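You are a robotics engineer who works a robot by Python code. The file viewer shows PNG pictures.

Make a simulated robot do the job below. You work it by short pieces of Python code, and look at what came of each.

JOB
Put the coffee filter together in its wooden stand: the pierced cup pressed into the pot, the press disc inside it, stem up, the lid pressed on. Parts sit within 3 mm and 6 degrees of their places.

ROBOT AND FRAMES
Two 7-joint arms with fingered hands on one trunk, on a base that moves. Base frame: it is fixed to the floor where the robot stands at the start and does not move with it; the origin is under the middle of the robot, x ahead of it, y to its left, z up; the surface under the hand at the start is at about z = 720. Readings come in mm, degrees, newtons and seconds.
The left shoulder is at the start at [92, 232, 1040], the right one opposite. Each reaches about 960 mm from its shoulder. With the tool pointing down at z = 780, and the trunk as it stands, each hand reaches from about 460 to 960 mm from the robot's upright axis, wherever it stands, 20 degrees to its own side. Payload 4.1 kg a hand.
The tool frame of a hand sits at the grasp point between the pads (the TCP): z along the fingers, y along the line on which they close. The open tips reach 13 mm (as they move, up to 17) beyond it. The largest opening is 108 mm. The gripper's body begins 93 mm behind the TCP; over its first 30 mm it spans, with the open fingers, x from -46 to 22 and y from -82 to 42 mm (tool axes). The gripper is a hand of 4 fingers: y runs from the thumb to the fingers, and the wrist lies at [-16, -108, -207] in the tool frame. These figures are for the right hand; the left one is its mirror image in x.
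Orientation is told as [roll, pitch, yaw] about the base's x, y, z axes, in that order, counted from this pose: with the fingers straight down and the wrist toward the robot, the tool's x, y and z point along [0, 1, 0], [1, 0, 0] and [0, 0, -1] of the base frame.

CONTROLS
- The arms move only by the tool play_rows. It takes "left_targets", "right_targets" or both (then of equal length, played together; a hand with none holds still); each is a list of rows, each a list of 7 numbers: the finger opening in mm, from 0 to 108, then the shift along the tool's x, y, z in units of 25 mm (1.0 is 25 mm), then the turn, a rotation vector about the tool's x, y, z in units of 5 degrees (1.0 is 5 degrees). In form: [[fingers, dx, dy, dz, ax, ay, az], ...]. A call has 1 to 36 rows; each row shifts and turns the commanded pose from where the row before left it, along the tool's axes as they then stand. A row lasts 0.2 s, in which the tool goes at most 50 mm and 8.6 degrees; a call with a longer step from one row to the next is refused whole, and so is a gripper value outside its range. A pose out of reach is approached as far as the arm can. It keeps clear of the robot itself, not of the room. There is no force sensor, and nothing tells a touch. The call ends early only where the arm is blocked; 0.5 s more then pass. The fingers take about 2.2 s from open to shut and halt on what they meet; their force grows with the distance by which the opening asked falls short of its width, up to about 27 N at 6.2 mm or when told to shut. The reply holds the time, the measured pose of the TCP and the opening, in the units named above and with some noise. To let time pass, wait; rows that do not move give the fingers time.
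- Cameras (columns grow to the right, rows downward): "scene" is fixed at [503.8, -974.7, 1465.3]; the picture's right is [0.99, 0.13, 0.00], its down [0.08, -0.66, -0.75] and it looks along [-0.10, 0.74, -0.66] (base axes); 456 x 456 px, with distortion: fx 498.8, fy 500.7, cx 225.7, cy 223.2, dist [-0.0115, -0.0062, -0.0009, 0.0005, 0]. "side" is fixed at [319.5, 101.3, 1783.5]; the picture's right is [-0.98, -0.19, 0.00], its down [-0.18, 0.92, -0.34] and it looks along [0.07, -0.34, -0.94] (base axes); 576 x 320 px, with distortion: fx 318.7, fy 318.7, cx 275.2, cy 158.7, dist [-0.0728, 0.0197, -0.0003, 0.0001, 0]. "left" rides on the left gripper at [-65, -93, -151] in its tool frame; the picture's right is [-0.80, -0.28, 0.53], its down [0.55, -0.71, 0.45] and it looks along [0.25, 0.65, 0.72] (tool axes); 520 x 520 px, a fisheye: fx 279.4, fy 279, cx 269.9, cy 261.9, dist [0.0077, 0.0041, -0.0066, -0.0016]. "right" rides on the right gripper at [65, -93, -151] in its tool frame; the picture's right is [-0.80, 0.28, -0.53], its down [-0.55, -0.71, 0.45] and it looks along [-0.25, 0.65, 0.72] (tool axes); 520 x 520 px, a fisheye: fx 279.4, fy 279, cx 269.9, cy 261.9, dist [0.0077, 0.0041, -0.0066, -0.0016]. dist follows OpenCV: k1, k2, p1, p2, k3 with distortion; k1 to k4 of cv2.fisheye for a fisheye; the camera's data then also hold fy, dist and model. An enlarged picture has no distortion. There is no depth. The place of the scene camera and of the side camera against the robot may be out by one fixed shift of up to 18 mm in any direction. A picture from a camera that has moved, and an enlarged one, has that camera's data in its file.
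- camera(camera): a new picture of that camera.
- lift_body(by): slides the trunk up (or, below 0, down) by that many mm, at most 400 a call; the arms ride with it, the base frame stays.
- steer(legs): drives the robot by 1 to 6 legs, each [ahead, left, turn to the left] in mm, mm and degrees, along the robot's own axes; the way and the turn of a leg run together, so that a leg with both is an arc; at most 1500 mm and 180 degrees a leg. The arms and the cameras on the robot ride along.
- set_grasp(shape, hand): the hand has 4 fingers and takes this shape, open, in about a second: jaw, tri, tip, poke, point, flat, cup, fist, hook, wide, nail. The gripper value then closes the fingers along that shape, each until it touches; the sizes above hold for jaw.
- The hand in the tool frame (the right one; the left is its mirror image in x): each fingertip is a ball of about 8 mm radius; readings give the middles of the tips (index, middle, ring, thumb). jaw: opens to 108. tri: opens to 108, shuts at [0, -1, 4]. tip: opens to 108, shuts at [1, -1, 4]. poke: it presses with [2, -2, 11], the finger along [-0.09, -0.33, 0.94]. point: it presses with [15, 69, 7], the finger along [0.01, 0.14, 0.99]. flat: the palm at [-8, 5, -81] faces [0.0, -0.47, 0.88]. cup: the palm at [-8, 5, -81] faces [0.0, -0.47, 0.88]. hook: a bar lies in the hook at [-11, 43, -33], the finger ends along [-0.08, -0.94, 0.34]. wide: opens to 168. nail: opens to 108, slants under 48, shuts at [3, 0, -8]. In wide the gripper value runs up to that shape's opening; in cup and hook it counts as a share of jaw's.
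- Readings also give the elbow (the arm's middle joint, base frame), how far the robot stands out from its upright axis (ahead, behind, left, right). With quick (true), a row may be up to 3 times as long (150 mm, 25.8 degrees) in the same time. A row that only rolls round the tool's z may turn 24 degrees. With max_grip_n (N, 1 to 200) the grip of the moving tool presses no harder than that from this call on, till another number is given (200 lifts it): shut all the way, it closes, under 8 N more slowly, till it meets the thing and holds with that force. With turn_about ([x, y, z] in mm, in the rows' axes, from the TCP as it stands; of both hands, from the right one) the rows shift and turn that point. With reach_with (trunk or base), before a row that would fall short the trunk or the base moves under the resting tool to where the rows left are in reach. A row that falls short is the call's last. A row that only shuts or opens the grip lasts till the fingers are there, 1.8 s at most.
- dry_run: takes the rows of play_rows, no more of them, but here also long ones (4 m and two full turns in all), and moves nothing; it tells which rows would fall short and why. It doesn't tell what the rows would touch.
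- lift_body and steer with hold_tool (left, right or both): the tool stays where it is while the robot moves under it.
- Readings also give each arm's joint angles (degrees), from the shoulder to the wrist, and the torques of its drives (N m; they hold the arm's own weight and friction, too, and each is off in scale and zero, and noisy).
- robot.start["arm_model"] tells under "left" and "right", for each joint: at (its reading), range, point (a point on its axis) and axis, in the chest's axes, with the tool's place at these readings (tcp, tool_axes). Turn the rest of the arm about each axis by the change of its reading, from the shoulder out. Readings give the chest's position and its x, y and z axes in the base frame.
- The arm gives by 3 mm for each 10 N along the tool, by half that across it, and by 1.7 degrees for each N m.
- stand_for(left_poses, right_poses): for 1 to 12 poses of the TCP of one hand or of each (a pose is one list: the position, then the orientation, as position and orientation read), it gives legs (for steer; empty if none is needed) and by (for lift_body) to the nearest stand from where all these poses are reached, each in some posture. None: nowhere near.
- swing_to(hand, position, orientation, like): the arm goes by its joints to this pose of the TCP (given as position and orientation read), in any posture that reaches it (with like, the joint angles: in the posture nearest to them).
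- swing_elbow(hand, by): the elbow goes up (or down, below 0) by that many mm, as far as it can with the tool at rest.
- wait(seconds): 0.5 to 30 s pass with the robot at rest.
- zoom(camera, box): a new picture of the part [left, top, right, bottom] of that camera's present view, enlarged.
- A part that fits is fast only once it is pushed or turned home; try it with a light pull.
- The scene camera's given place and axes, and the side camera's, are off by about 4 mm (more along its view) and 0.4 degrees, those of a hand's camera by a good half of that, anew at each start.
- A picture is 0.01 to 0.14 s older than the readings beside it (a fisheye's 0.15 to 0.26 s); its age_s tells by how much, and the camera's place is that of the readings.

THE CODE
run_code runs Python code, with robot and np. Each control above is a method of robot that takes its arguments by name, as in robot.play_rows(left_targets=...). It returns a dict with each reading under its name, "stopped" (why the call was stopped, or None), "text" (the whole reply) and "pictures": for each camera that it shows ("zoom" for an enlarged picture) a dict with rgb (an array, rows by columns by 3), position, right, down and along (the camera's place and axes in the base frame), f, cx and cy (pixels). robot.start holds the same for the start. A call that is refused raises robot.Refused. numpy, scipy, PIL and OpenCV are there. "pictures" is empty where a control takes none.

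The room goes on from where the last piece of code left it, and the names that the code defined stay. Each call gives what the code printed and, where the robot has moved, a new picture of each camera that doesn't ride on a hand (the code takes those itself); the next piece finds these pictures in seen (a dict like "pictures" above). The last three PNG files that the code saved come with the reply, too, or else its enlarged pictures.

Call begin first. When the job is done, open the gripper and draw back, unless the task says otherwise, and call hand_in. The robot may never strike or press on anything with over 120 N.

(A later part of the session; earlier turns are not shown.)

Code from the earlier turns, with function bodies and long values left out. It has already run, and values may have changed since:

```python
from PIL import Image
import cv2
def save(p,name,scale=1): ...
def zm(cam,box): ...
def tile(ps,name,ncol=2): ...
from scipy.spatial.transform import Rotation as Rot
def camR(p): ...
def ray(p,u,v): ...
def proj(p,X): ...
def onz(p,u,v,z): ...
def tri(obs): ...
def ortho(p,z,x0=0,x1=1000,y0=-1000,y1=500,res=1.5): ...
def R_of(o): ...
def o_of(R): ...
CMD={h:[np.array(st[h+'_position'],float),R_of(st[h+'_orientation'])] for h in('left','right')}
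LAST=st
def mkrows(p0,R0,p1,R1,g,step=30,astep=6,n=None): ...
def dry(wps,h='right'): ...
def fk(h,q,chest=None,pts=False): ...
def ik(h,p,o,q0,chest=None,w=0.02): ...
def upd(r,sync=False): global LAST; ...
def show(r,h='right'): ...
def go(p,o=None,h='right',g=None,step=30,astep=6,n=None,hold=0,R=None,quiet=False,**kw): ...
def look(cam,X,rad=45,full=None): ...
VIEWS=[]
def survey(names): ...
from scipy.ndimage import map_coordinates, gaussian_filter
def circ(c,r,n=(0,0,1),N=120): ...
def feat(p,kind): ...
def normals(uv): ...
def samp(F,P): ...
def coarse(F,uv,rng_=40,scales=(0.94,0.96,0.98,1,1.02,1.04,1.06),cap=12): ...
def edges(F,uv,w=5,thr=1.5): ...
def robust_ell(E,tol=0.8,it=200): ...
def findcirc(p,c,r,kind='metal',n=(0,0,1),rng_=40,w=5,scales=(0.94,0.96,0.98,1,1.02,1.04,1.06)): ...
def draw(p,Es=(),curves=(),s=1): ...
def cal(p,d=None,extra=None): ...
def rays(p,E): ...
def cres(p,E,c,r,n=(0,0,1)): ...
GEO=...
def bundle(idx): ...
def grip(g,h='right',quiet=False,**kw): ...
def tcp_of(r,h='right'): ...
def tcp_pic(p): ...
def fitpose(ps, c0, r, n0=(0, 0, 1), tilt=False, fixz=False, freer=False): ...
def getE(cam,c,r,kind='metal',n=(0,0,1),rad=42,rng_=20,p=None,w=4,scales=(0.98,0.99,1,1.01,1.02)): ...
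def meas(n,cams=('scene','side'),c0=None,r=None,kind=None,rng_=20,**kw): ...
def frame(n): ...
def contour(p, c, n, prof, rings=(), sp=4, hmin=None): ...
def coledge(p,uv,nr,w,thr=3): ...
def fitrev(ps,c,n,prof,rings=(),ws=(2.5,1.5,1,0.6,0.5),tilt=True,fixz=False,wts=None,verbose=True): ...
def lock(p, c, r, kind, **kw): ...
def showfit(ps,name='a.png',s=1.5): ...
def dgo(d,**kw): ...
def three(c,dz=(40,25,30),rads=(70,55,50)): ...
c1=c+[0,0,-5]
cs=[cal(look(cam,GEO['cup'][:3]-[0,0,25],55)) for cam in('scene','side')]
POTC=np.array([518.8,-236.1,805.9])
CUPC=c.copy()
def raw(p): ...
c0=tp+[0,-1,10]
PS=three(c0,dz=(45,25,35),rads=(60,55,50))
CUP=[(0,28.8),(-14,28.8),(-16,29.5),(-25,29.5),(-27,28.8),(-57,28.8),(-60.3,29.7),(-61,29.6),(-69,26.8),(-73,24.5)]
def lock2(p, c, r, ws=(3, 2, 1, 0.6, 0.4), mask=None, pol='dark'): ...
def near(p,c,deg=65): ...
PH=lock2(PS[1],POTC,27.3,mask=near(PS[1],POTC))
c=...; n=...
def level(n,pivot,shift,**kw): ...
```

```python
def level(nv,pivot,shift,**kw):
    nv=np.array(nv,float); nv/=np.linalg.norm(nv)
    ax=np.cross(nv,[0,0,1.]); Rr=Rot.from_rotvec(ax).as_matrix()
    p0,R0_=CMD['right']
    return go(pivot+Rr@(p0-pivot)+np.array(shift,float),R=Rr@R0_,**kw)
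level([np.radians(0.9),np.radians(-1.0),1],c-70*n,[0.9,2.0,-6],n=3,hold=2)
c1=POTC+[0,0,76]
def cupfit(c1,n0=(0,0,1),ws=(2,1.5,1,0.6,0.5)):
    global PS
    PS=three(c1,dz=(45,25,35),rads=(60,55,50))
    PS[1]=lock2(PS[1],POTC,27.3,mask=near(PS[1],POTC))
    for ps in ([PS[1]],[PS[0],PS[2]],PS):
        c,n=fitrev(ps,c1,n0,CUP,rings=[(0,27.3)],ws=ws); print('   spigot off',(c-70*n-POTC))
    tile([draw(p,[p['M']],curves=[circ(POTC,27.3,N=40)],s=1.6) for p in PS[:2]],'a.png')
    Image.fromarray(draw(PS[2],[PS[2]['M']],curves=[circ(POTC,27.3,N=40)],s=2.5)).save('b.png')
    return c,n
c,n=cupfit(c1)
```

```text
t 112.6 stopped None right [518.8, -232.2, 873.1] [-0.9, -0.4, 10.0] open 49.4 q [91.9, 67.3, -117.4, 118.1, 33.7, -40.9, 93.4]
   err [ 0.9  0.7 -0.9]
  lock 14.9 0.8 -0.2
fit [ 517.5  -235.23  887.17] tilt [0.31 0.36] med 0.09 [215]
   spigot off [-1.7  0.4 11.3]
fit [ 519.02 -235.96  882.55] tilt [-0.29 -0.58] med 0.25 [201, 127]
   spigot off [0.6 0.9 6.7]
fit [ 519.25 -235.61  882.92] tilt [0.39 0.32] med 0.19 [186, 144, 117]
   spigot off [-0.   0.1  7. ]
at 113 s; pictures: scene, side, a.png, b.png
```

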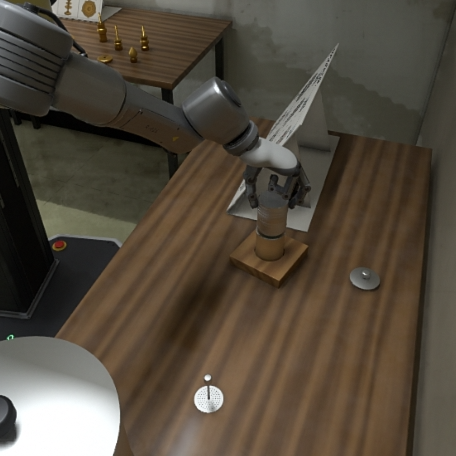

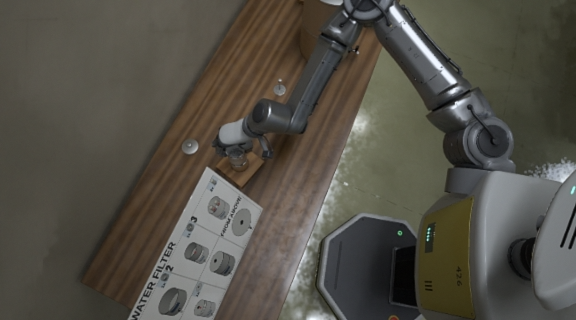

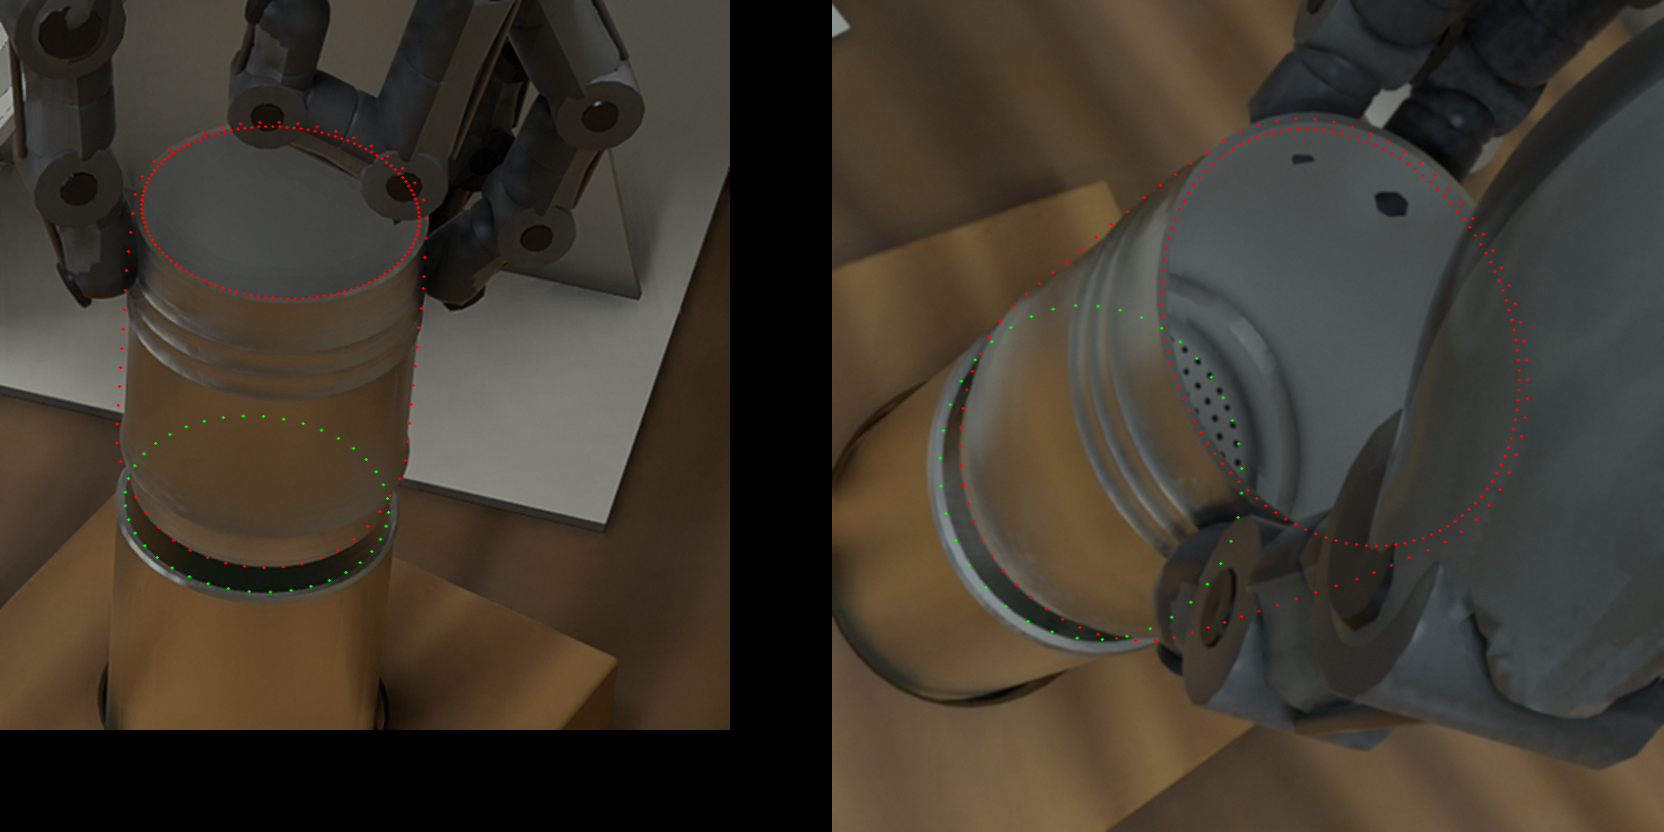

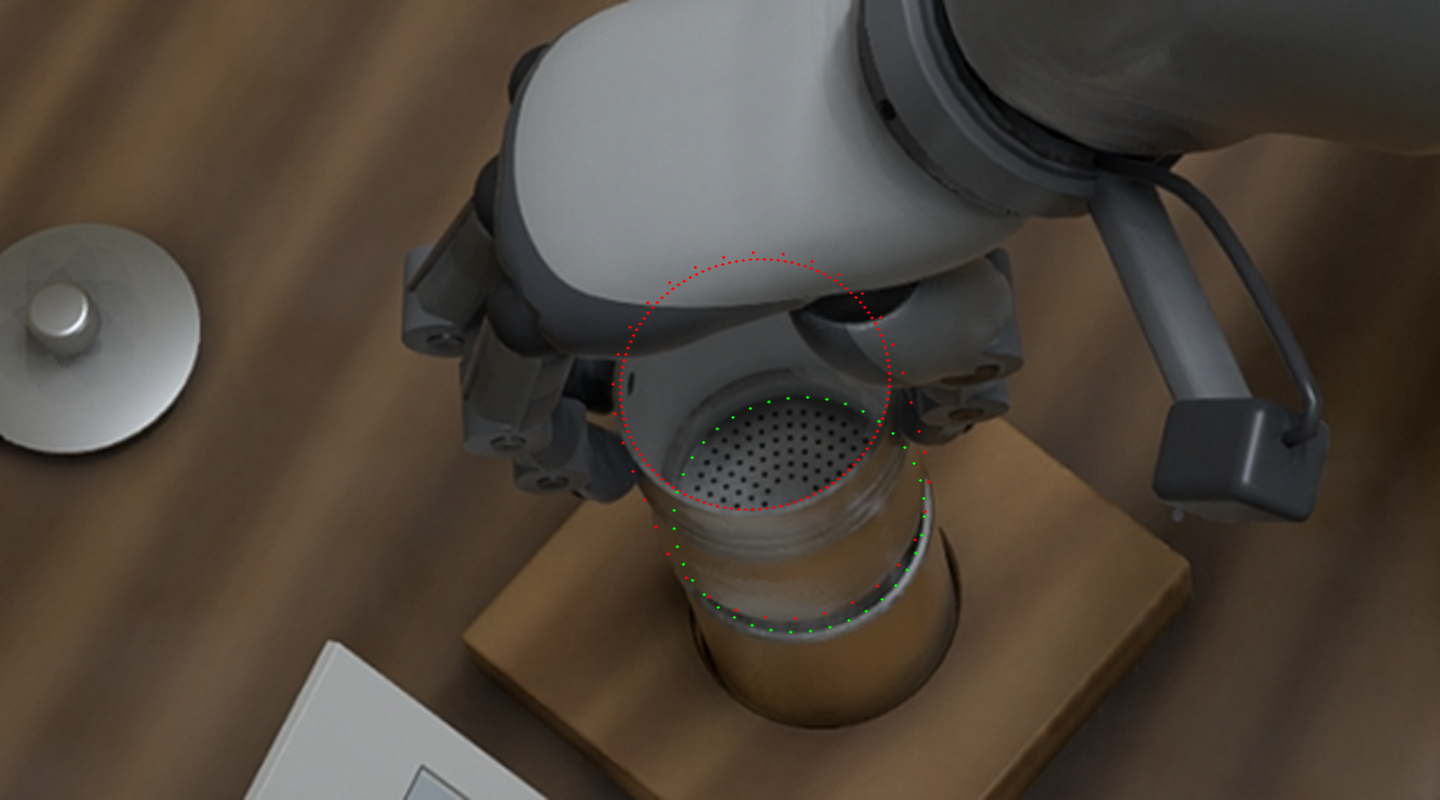

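```python
def rimz(c1,r=27.3):
    ps=[cal(look(cam,c1-np.array([0,0,d]),r_)) for cam,d,r_ in (('scene',35,60),('side',20,50))]
    c,n=fitrev(ps,c1,[0,0,1],None,rings=[(0,r),(0,28.8)],tilt=False,ws=(2,1.2,0.6,0.5)); return c,ps
dgo([-0.3,-0.4,0],n=1,quiet=True)
ims=[]; cc=c.copy()
for dz in (-6,-4,-3):
    dgo([0,0,dz],step=1.5,hold=2); print('  cmd z',CMD['right'][0][2],LAST['right_fingertips'],LAST['right_opening'],LAST['right_joint torques'])
    cc,ps=rimz(cc+[0,0,dz*0.8]); ims.append(draw(ps[0],[ps[0]['M'][::4]],s=1.2))
tile(ims,'a.png',3)
```

```text
t 115.0 stopped None right [517.9, -233.8, 867.0] [-0.9, -0.4, 10.0] open 49.5 q [91.0, 67.1, -117.1, 117.7, 32.9, -40.9, 93.7]
   err [ 0.3 -0.5 -1. ]
  cmd z 867.9511752710181 [[10.2, 31.2, 4.6], [-9.2, 34.1, 3.8], [-26.7, -4.7, -70.8], [-2.7, -35.0, 2.8]] 49.5 [20.82, 6.14, 9.13, -0.39, -0.87, -0.07, 0.01]
fit [ 519.19 -236.07  877.4 ] tilt [0. 0.] med 0.13 [152, 118]
t 116.5 stopped None right [518.1, -233.7, 862.8] [-0.9, -0.4, 10.0] open 49.2 q [90.2, 66.9, -116.9, 117.4, 32.2, -40.9, 94.0]
   err [ 0.5 -0.4 -1.2]
  cmd z 863.9511752710181 [[10.2, 31.2, 4.6], [-9.2, 34.1, 3.8], [-26.7, -4.7, -70.8], [-2.7, -35.0, 2.8]] 49.2 [20.31, 6.03, 9.11, -0.15, -0.89, -0.08, -0.01]
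fit [ 518.93 -236.57  872.43] tilt [0. 0.] med 0.11 [146, 123]
t 117.8 stopped None right [518.2, -234.2, 860.2] [-0.9, -0.4, 10.0] open 49.2 q [89.7, 66.9, -116.8, 117.2, 31.8, -40.8, 94.1]
   err [ 0.6 -0.9 -0.8]
  cmd z 860.9511752710181 [[10.2, 31.2, 4.6], [-9.2, 34.1, 3.8], [-26.7, -4.7, -70.8], [-2.7, -35.0, 2.8]] 49.2 [20.81, 6.55, 8.93, -0.35, -0.89, -0.12, -0.03]
fit [ 519.13 -237.41  869.19] tilt [0. 0.] med 0.15 [153, 119]
at 118 s; pictures: scene, side, a.png
```

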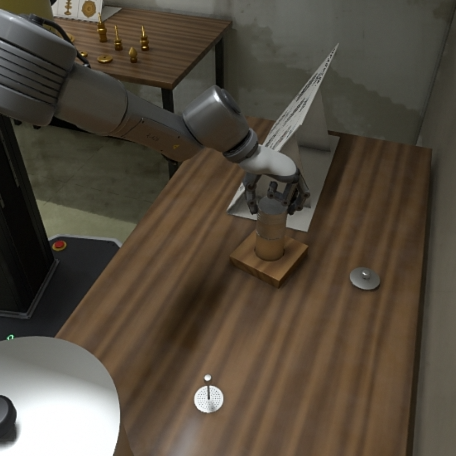

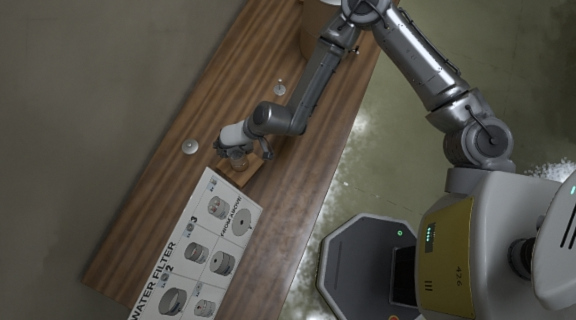

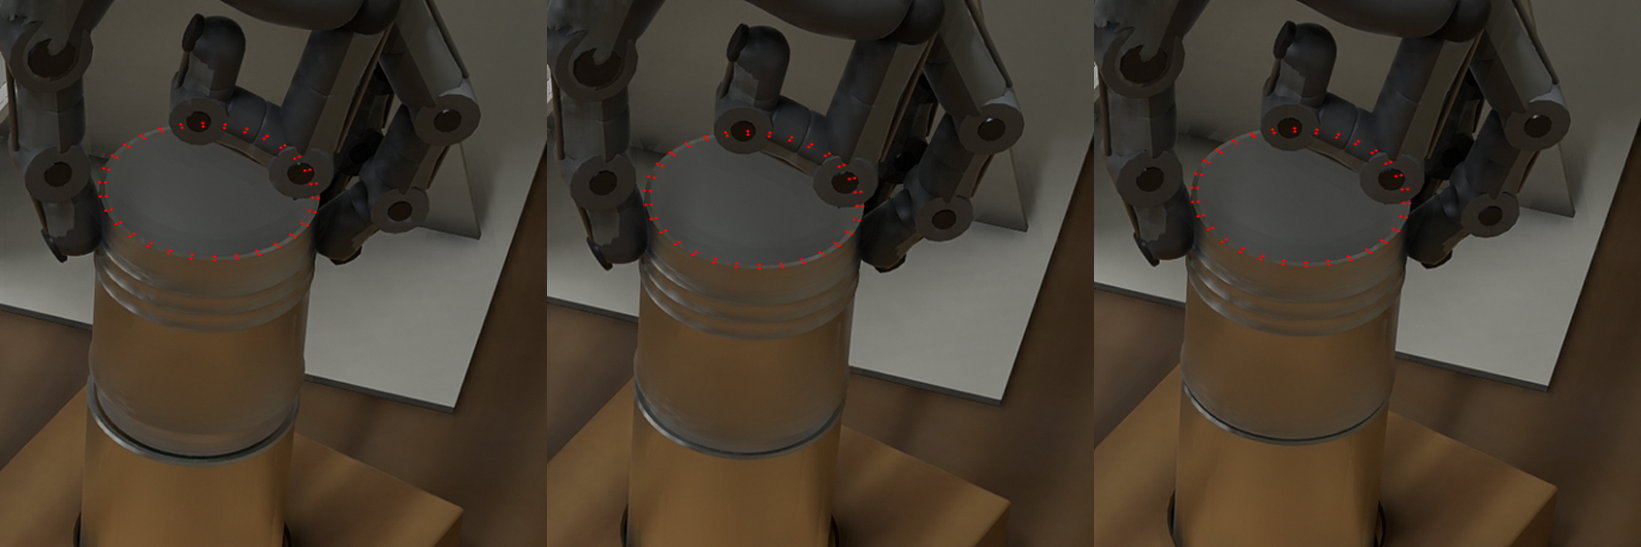

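```python
def jac(r,h='right'):
    q=np.array(r[h+'_joint angles']); p,R=fk(h,q); J=np.zeros((3,7))
    for i in range(7):
        d=np.zeros(7); d[i]=0.1; J[:,i]=(fk(h,q+d)[0]-p)/np.radians(0.1)/1000
    return J
def force(tau0,r=None):
    r=r or LAST; J=jac(r); dt=np.array(r['right_joint torques'])-tau0; W=1/np.array([1,1,.7,.7,.2,.2,.2])
    return -np.linalg.lstsq(J.T*W[:,None],dt*W,rcond=None)[0]
TAU0=np.array(LAST['right_joint torques'])
dgo([0,0.7,0],n=1,quiet=True)
ims=[]
for dz in (-2,-2,-2):
    dgo([0,0,dz],step=1,hold=2); print('  cmd z',CMD['right'][0][2],LAST['right_fingertips'],LAST['right_opening'],'F',force(TAU0))
    cc,ps=rimz(cc+[0,0,dz*0.4]); ims.append(draw(ps[0],[ps[0]['M'][::4]],s=1.2))
tile(ims,'a.png',3)
```

```text
t 119.8 stopped None right [518.7, -232.5, 858.1] [-1.0, -0.5, 10.1] open 49.2 q [89.6, 66.6, -116.6, 117.2, 31.7, -41.0, 94.2]
   err [ 1.1  0.1 -0.9]
  cmd z 858.9511752710181 [[9.8, 31.9, 4.4], [-9.2, 34.1, 3.8], [-26.7, -4.7, -70.8], [-2.7, -35.0, 2.8]] 49.2 F [-0.3 -0.3  0.3]
fit [ 519.24 -235.53  868.66] tilt [0. 0.] med 0.11 [152, 122]
t 121.1 stopped None right [518.1, -231.3, 856.9] [-1.0, -0.5, 10.1] open 49.2 q [89.3, 66.6, -116.5, 117.2, 31.5, -41.1, 94.3]
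   err [ 0.5  1.3 -0.1]
  cmd z 856.9511752710181 [[9.8, 31.9, 4.4], [-9.2, 34.1, 3.8], [-26.7, -4.7, -70.8], [-2.7, -35.0, 2.8]] 49.2 F [-0.  -0.8  2.8]
fit [ 518.41 -235.64  867.52] tilt [0. 0.] med 0.16 [150, 134]
t 122.4 stopped None right [517.9, -233.2, 857.2] [-1.0, -0.6, 10.1] open 49.2 q [89.2, 66.7, -116.5, 117.0, 31.4, -41.0, 94.2]
   err [ 0.3 -0.6  2.2]
  cmd z 854.9511752710181 [[9.6, 30.0, 3.7], [-9.2, 34.1, 3.8], [-26.7, -4.7, -70.8], [-2.7, -35.0, 2.8]] 49.2 F [ 0.4 -0.1  5.3]
fit [ 518.86 -236.26  867.73] tilt [0. 0.] med 0.15 [147, 125]
at 122 s; pictures: scene, side, a.png
```

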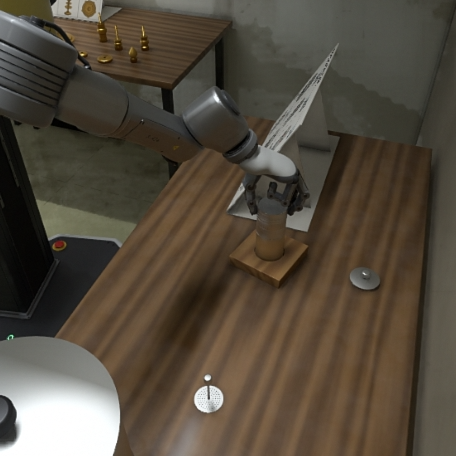

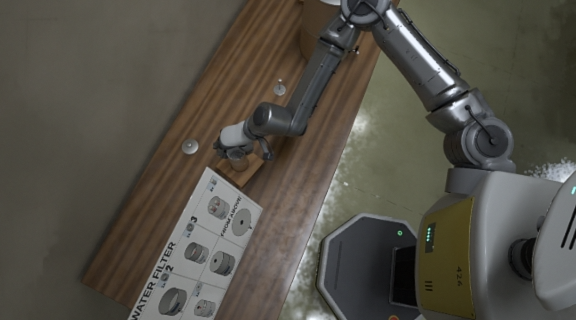

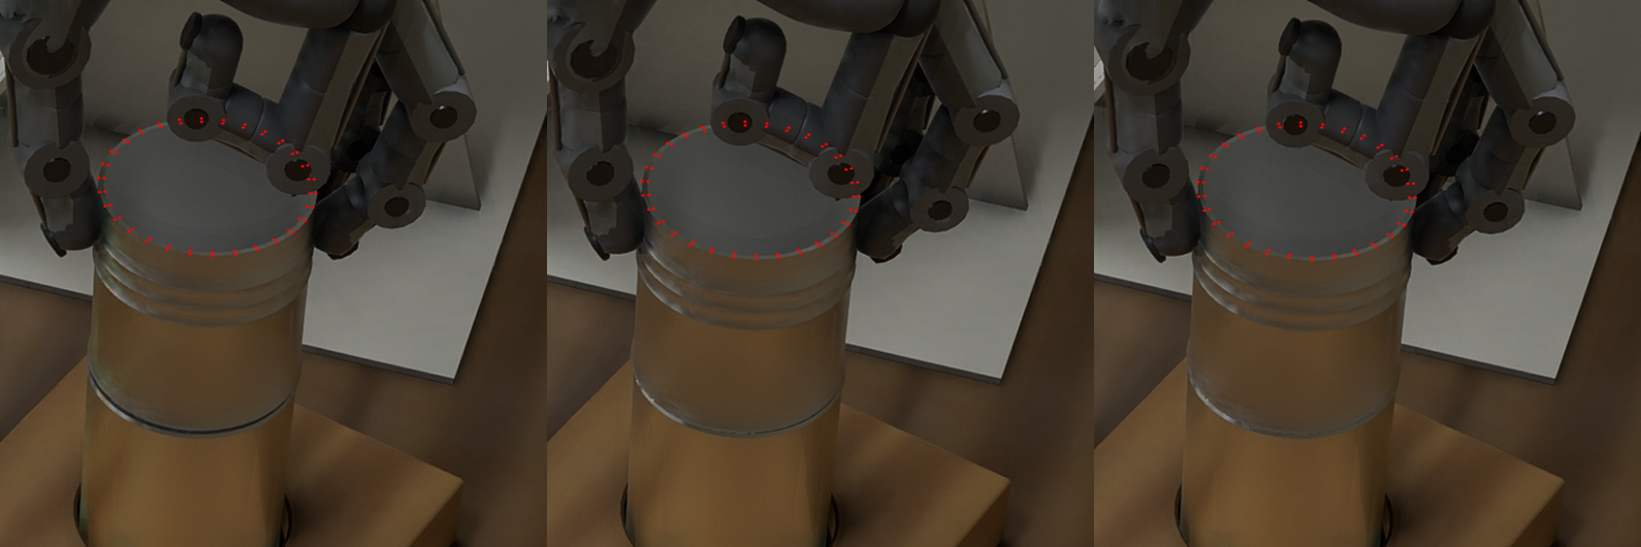

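```python
grip(0,max_grip_n=24)
ims=[]
for k in range(6):
    dgo([0,0,-2],step=1,hold=2); Fz=force(TAU0); print('  cmd z',CMD['right'][0][2],LAST['right_fingertips'],LAST['right_opening'],'F',Fz)
    cc,ps=rimz(cc); ims.append(draw(ps[0],[ps[0]['M'][::4]],s=1.2))
    if Fz[2]>20: break
tile(ims,'a.png',3)
```

```text
grip 0 -> 47.8 [[9.6, 30.0, 3.7], [-9.8, 34.3, 3.6], [-26.7, -4.7, -70.8], [-2.7, -35.0, 2.8]] [517.9, -233.1, 856.9] None
t 124.4 stopped None right [517.8, -232.3, 856.2] [-1.0, -0.6, 10.2] open 47.4 q [89.0, 66.5, -116.4, 116.8, 31.3, -40.9, 94.2]
   err [0.2 0.3 3.2]
  cmd z 852.9511752710181 [[9.6, 30.0, 3.7], [-9.8, 34.3, 3.6], [-26.7, -4.7, -70.8], [-2.7, -35.0, 2.8]] 47.4 F [-0.8 -0.4  8.9]
fit [ 519.15 -236.18  867.46] tilt [0. 0.] med 0.19 [143, 129]
t 125.7 stopped None right [517.5, -232.5, 856.0] [-1.1, -0.9, 10.0] open 47.3 q [88.7, 66.6, -116.2, 116.9, 30.7, -41.3, 94.6]
   err [-0.1  0.1  5. ]
  cmd z 850.9511752710181 [[9.6, 30.0, 3.7], [-9.3, 33.6, 4.7], [-26.7, -4.7, -70.8], [-2.7, -35.0, 2.8]] 47.3 F [ 0.9 -0.4 11.5]
fit [ 518.97 -236.05  867.5 ] tilt [0. 0.] med 0.13 [146, 126]
t 127.0 stopped None right [518.4, -233.1, 856.5] [-1.3, -0.9, 10.1] open 47.3 q [88.6, 66.4, -116.1, 116.6, 30.7, -41.2, 94.5]
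   err [ 0.8 -0.5  7.5]
  cmd z 848.9511752710181 [[9.6, 30.0, 3.7], [-9.3, 33.6, 4.7], [-26.7, -4.7, -70.8], [-2.7, -35.0, 2.8]] 47.3 F [-1.5 -1.7 15.5]
fit [ 519.5  -235.8   867.55] tilt [0. 0.] med 0.15 [145, 121]
t 128.3 stopped None right [518.6, -232.7, 856.0] [-1.3, -1.1, 10.1] open 47.2 q [88.3, 66.3, -115.9, 116.6, 30.3, -41.3, 94.7]
   err [ 1.  -0.1  9. ]
  cmd z 846.9511752710181 [[9.6, 30.0, 3.7], [-9.4, 33.1, 3.8], [-26.7, -4.7, -70.8], [-2.7, -35.0, 2.8]] 47.2 F [-0.9 -1.9 17.8]
fit [ 519.71 -235.52  867.53] tilt [0. 0.] med 0.15 [144, 135]
t 129.6 stopped None right [518.6, -231.3, 854.0] [-1.3, -1.2, 10.3] open 47.6 q [88.0, 66.3, -115.8, 116.5, 30.0, -41.1, 94.7]
   err [1.  1.3 9. ]
  cmd z 844.9511752710181 [[10.7, 29.7, 3.6], [-9.4, 32.6, 2.7], [-26.7, -4.7, -70.8], [-2.7, -35.0, 2.8]] 47.6 F [-0.5  0.  19.5]
fit [ 519.74 -235.97  867.39] tilt [0. 0.] med 0.17 [151, 110]
t 130.9 stopped None right [518.6, -231.3, 852.8] [-1.4, -1.2, 10.2] open 47.7 q [87.8, 66.2, -115.7, 116.4, 29.8, -41.2, 94.8]
   err [1.  1.3 9.8]
  cmd z 842.9511752710181 [[10.7, 29.7, 3.6], [-9.4, 32.6, 2.7], [-26.7, -4.7, -70.8], [-2.7, -35.0, 2.8]] 47.7 F [-1.2 -0.2 20.9]
fit [ 519.79 -235.99  867.38] tilt [0. 0.] med 0.18 [145, 107]
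at 131 s; pictures: scene, side, a.png
```

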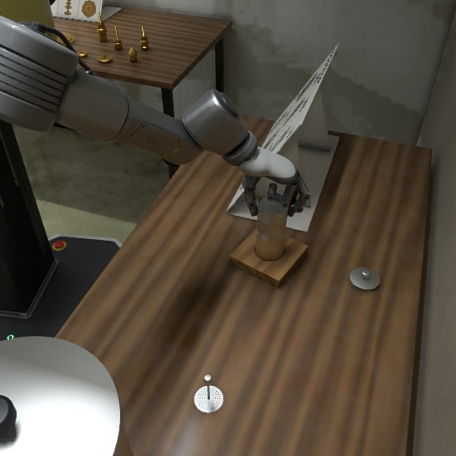

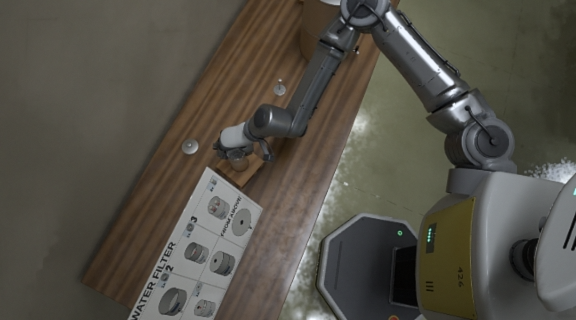

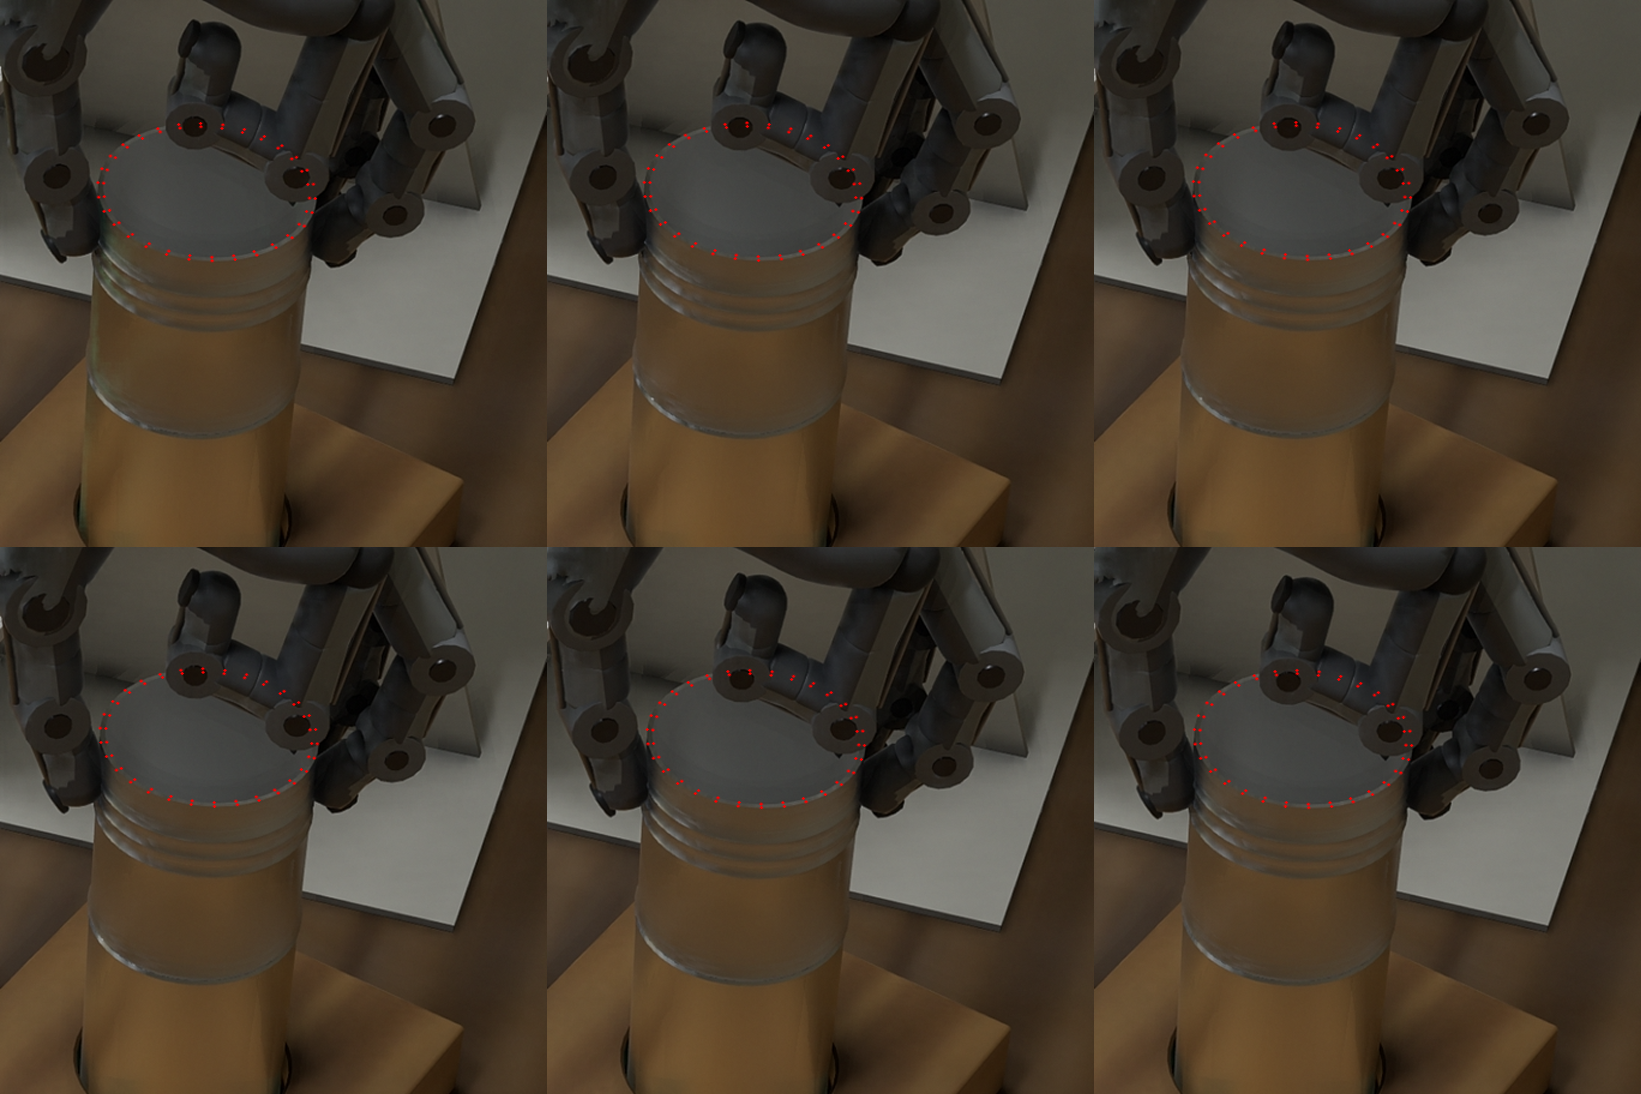

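```python
dgo([0,0,10],step=2,hold=1); print(force(TAU0)); grip(0,max_grip_n=18)
cc,ps=rimz(cc); i0=ps[0]
dgo([0,0,5.5],step=1.5,hold=2); print(force(TAU0))
c2,ps=rimz(cc+[0,0,3.5]); i1=cal(look('scene',cc-[0,0,60],60))
dgo([0,0,-(c2[2]-867.4)-2],step=1.5,hold=2); print(force(TAU0))
cc,ps=rimz(cc); i2=cal(look('scene',cc-[0,0,60],60))
tile([draw(i1,s=1.8),draw(i2,s=1.8)],'a.png')
```

```text
t 132.6 stopped None right [518.5, -231.9, 853.9] [-1.1, -1.0, 10.0] open 47.4 q [89.4, 66.3, -117.3, 116.8, 30.1, -40.7, 95.6]
   err [0.9 0.7 0.9]
[-0.2  0.5  5.4]
grip 0 -> 47.6 [[10.7, 29.7, 3.6], [-9.8, 34.2, 4.2], [-26.7, -4.7, -70.8], [-2.7, -35.0, 2.8]] [518.5, -232.1, 854.0] None
fit [ 519.74 -236.35  867.54] tilt [0. 0.] med 0.17 [155, 116]
t 135.0 stopped None right [518.1, -233.1, 856.9] [-1.1, -0.9, 10.0] open 49.1 q [89.9, 66.7, -117.3, 117.3, 30.7, -40.9, 95.2]
   err [ 0.5 -0.5 -1.6]
[-1.  -0.9  0.8]
fit [ 519.14 -237.13  868.96] tilt [0. 0.] med 0.17 [124, 114]
t 136.5 stopped None right [517.8, -233.6, 855.3] [-1.1, -0.9, 10.0] open 49.1 q [89.5, 66.5, -117.2, 117.2, 30.4, -40.9, 95.3]
   err [ 0.2 -1.   0.4]
[-0.1 -0.3  1.1]
fit [ 518.91 -237.92  867.57] tilt [0. 0.] med 0.17 [123, 112]
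at 137 s; pictures: scene, side, a.png
```

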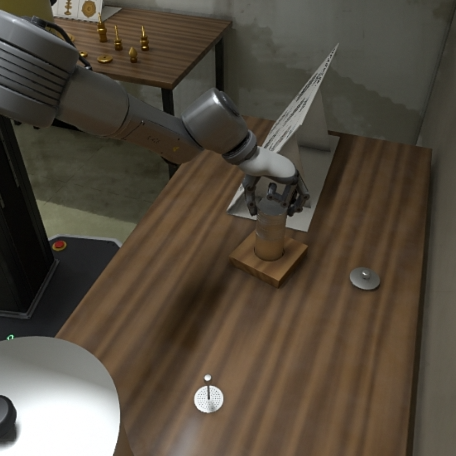

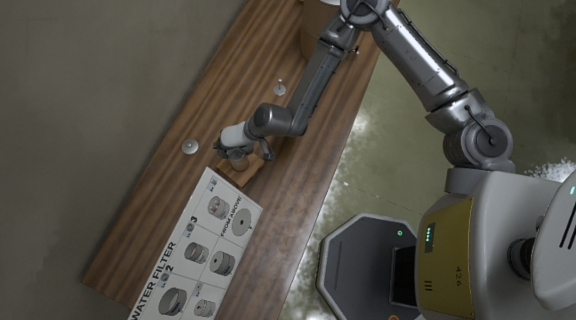

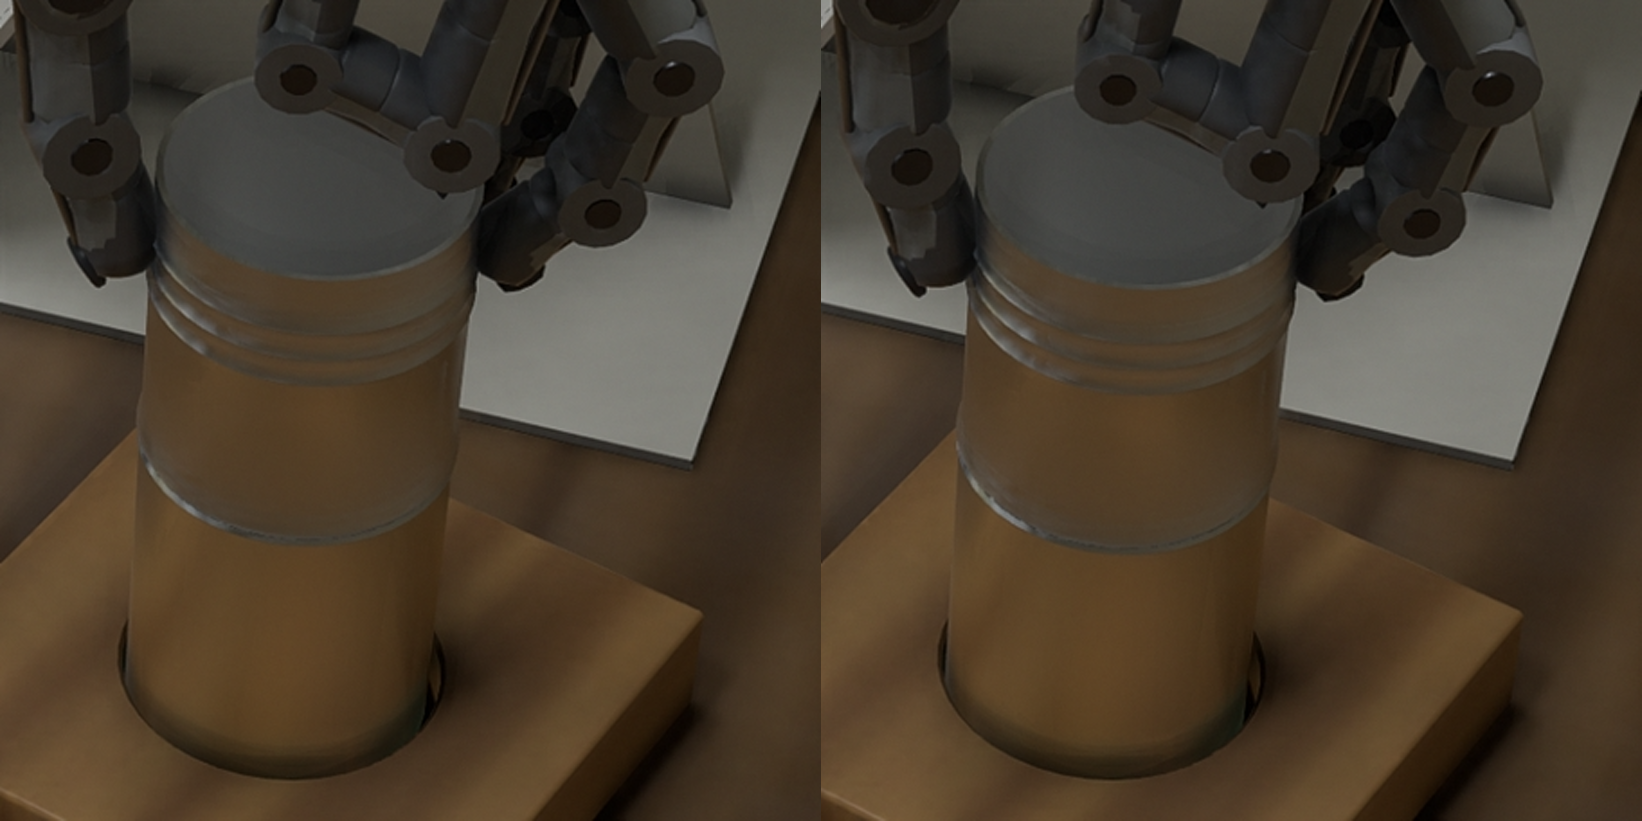

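```python
dgo([0.5,1.0,6],step=1.5,hold=2); print(force(TAU0))
c2,ps=rimz(cc+[0.5,1,4]); i1=cal(look('scene',cc-[0,0,60],60))
dgo([519.1-c2[0],-236.5-c2[1],0],n=1,quiet=True)
dgo([0,0,-(c2[2]-867.4)-2.0],step=1.5,hold=2); print(force(TAU0))
cc,ps=rimz(np.array([519.1,-236.5,867.4]))
grip(62); grip(80)
go(CMD['right'][0]+[0,0,60],step=10,hold=1); go([470,-300,930],[0,0,10],hold=1)
cc,ps=rimz(cc); i2=cal(look('scene',cc-[0,0,60],60))
tile([draw(i1,s=1.8),draw(i2,s=1.8)],'a.png'); CUPTOP=cc.copy()
Image.fromarray(draw(ps[1],[ps[1]['M'][::4]],s=2.5)).save('b.png')
```

```text
t 138.4 stopped None right [517.8, -231.3, 860.4] [-1.1, -0.7, 10.0] open 48.8 q [90.3, 66.7, -117.3, 117.5, 31.5, -41.0, 94.8]
   err [-0.3  0.3 -0.5]
[-0.6 -0.8  0.1]
fit [ 519.58 -237.85  872.92] tilt [0. 0.] med 0.16 [120, 103]
t 141.0 stopped None right [517.6, -230.8, 854.8] [-1.2, -0.7, 10.0] open 48.8 q [89.4, 66.2, -116.9, 117.1, 30.7, -41.3, 95.2]
   err [-0.1 -0.5  1.4]
[ 0.3 -1.   2.5]
fit [ 518.92 -234.83  867.9 ] tilt [0. 0.] med 0.16 [144, 116]
grip 62 -> 62.8 [[8.8, 38.5, 3.8], [-9.6, 39.1, 3.3], [-26.5, -8.3, -61.2], [-3.9, -40.5, 2.8]] [518.0, -229.1, 853.6] None
grip 80 -> 81.2 [[10.3, 47.0, 3.6], [-9.9, 47.4, 4.5], [-26.9, -8.4, -59.4], [-4.9, -47.9, 3.5]] [518.0, -229.1, 853.6] None
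t 144.8 stopped None right [516.4, -230.3, 914.0] [-1.1, -0.7, 10.0] open 81.3 q [98.3, 69.3, -118.4, 120.9, 40.2, -41.7, 90.3]
   err [-1.3 -0.   0.6]
t 146.1 stopped None right [468.9, -300.3, 927.0] [0.1, 0.0, 10.0] open 81.3 q [99.8, 82.7, -122.1, 127.7, 40.4, -37.8, 83.1]
   err [-1.1 -0.3 -3. ]
fit [ 518.14 -236.45  867.73] tilt [0. 0.] med 0.14 [181, 158]
at 146 s; pictures: scene, side, a.png, b.png
```

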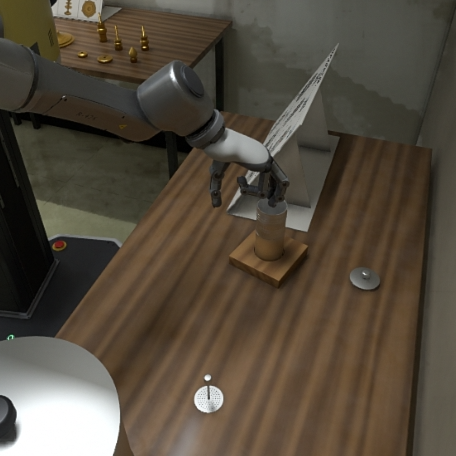

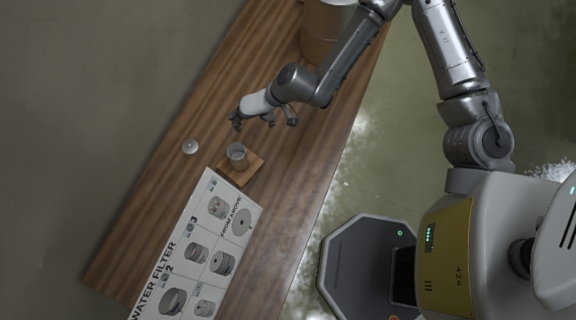

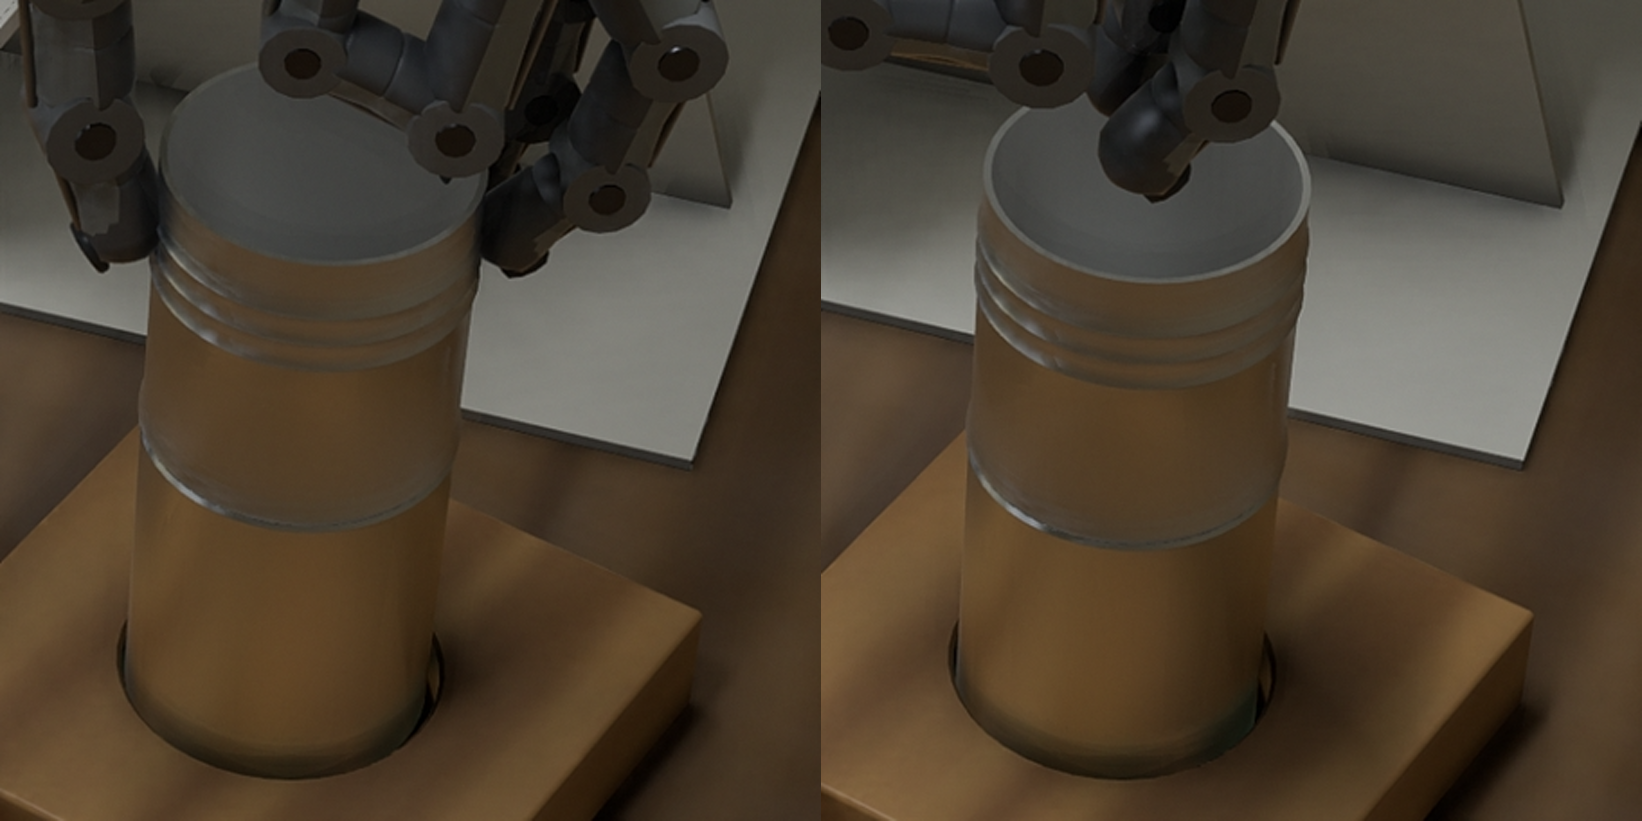

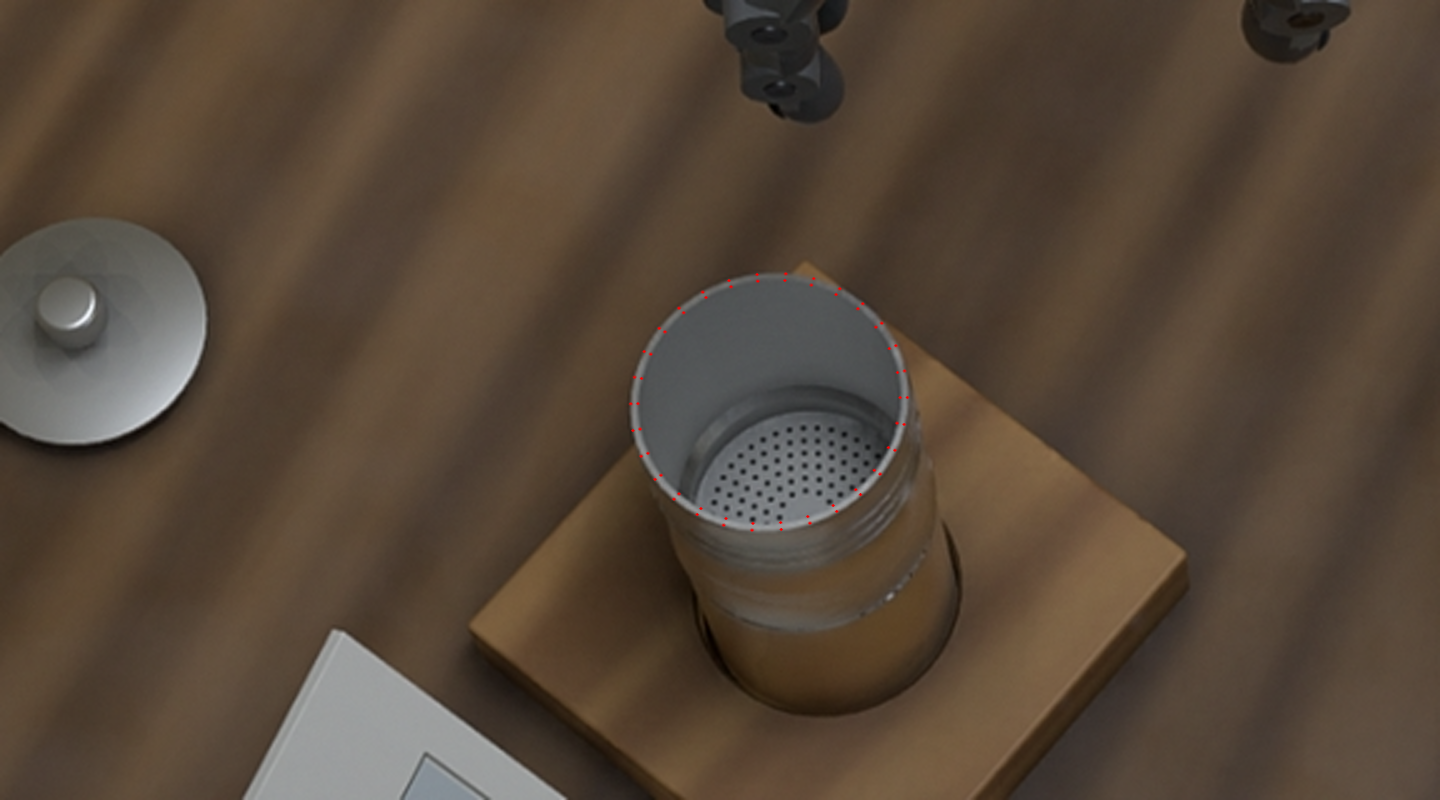

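```python
import matplotlib
def scan(pics,hs,rs,sel):
    S=np.zeros((len(hs),len(rs)))
    for p,c in pics:
        F=gaussian_filter(np.asarray(p['rgb']).astype(float).mean(2),0.8)
        for i,h in enumerate(hs):
            for j,r_ in enumerate(rs):
                X=circ(c+[0,0,h],r_,N=90); m=sel(p,c,X)
                uv=proj(p,X); nr=normals(uv)
                if m.sum()>5: S[i,j]+=abs(np.mean((samp(F,uv-nr)-samp(F,uv+nr))[m]))
    return S
def inside(p,c,X):
    o=p['position']; t=(c[2]-X[:,2])/(o[2]-X[:,2]); Y=X+(o-X)*t[:,None]
    far=((X-c)[:,:2]@(c-o)[:2])>0
    return (np.linalg.norm((Y-c)[:,:2],axis=1)<26)&(far|(np.linalg.norm((c-o)[:2])<60))
pics=[]
for i in (27,28,29):
    p=cal(VIEWS[i]); cc_=fitpose([p],GEO['cup'][:3],28.8)[0]; pics.append((p,cc_))
pics.append((cs[1],CUPC)); pics.append((ps[1],CUPTOP))
hs=np.arange(-56,-75,-0.5); rs=np.arange(21,28.6,0.25)
out=[]
for pc in pics:
    S=scan([pc],hs,rs,inside); out.append(cv2.resize((255*S/S.max()).astype(np.uint8),None,fx=10,fy=14,interpolation=cv2.INTER_NEAREST))
S=scan(pics,hs,rs,inside)
from scipy.ndimage import maximum_filter
for i,j in zip(*np.where((S==maximum_filter(S,3))&(S>0.4*S.max()))): print(hs[i],rs[j],round(S[i,j],1))
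Image.fromarray(np.hstack(out)).save('a.png')
d=GEO['disc'][:3]
ps_=[cal(look('scene',d+[0,0,35],45)),cal(VIEWS[10])]
tile([draw(p,curves=[circ(d,23.86,N=40),circ(d+[0,0,62],6,N=24),circ(d+[0,0,50],6,N=24)],s=1.7) for p in ps_],'b.png')
robot.wait(seconds=0.5);
```

```text
Traceback (most recent call last):
  File "code44", line 2, in <module>
    import matplotlib
ModuleNotFoundError: No module named 'matplotlib'
at 146 s; pictures: none, as the robot has not moved
```

```python
def scan(pics,hs,rs,sel):
    S=np.zeros((len(hs),len(rs)))
    for p,c in pics:
        F=gaussian_filter(np.asarray(p['rgb']).astype(float).mean(2),0.8)
        for i,h in enumerate(hs):
            for j,r_ in enumerate(rs):
                X=circ(c+[0,0,h],r_,N=90); m=sel(p,c,X)
                uv=proj(p,X); nr=normals(uv)
                if m.sum()>5: S[i,j]+=abs(np.mean((samp(F,uv-nr)-samp(F,uv+nr))[m]))
    return S
def inside(p,c,X):
    o=p['position']; t=(c[2]-X[:,2])/(o[2]-X[:,2]); Y=X+(o-X)*t[:,None]
    far=((X-c)[:,:2]@(c-o)[:2])>0
    return (np.linalg.norm((Y-c)[:,:2],axis=1)<26)&(far|(np.linalg.norm((c-o)[:2])<60))
pics=[]
for i in (27,28,29):
    p=cal(VIEWS[i]); cc_=fitpose([p],GEO['cup'][:3],28.8)[0]; pics.append((p,cc_))
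pics.append((cs[1],CUPC)); pics.append((ps[1],CUPTOP))
hs=np.arange(-56,-75,-0.5); rs=np.arange(21,28.6,0.25)
out=[]
for pc in pics:
    S=scan([pc],hs,rs,inside); out.append(cv2.resize((255*S/S.max()).astype(np.uint8),None,fx=10,fy=14,interpolation=cv2.INTER_NEAREST))
S=scan(pics,hs,rs,inside)
from scipy.ndimage import maximum_filter
for i,j in zip(*np.where((S==maximum_filter(S,3))&(S>0.4*S.max()))): print(hs[i],rs[j],round(S[i,j],1))
Image.fromarray(np.hstack(out)).save('a.png')
d=GEO['disc'][:3]
ps_=[cal(look('scene',d+[0,0,35],45)),cal(VIEWS[10])]
tile([draw(p,curves=[circ(d,23.86,N=40),circ(d+[0,0,62],6,N=24),circ(d+[0,0,50],6,N=24)],s=1.6) for p in ps_],'b.png')
robot.wait(seconds=0.5);
```

```text
-58.5 24.75 113.2
-62.0 25.0 115.0
-68.0 25.0 134.6
-70.0 21.5 64.1
-70.5 25.0 138.0
-72.5 21.5 60.7
at 147 s; pictures: scene, side, a.png, b.png
```

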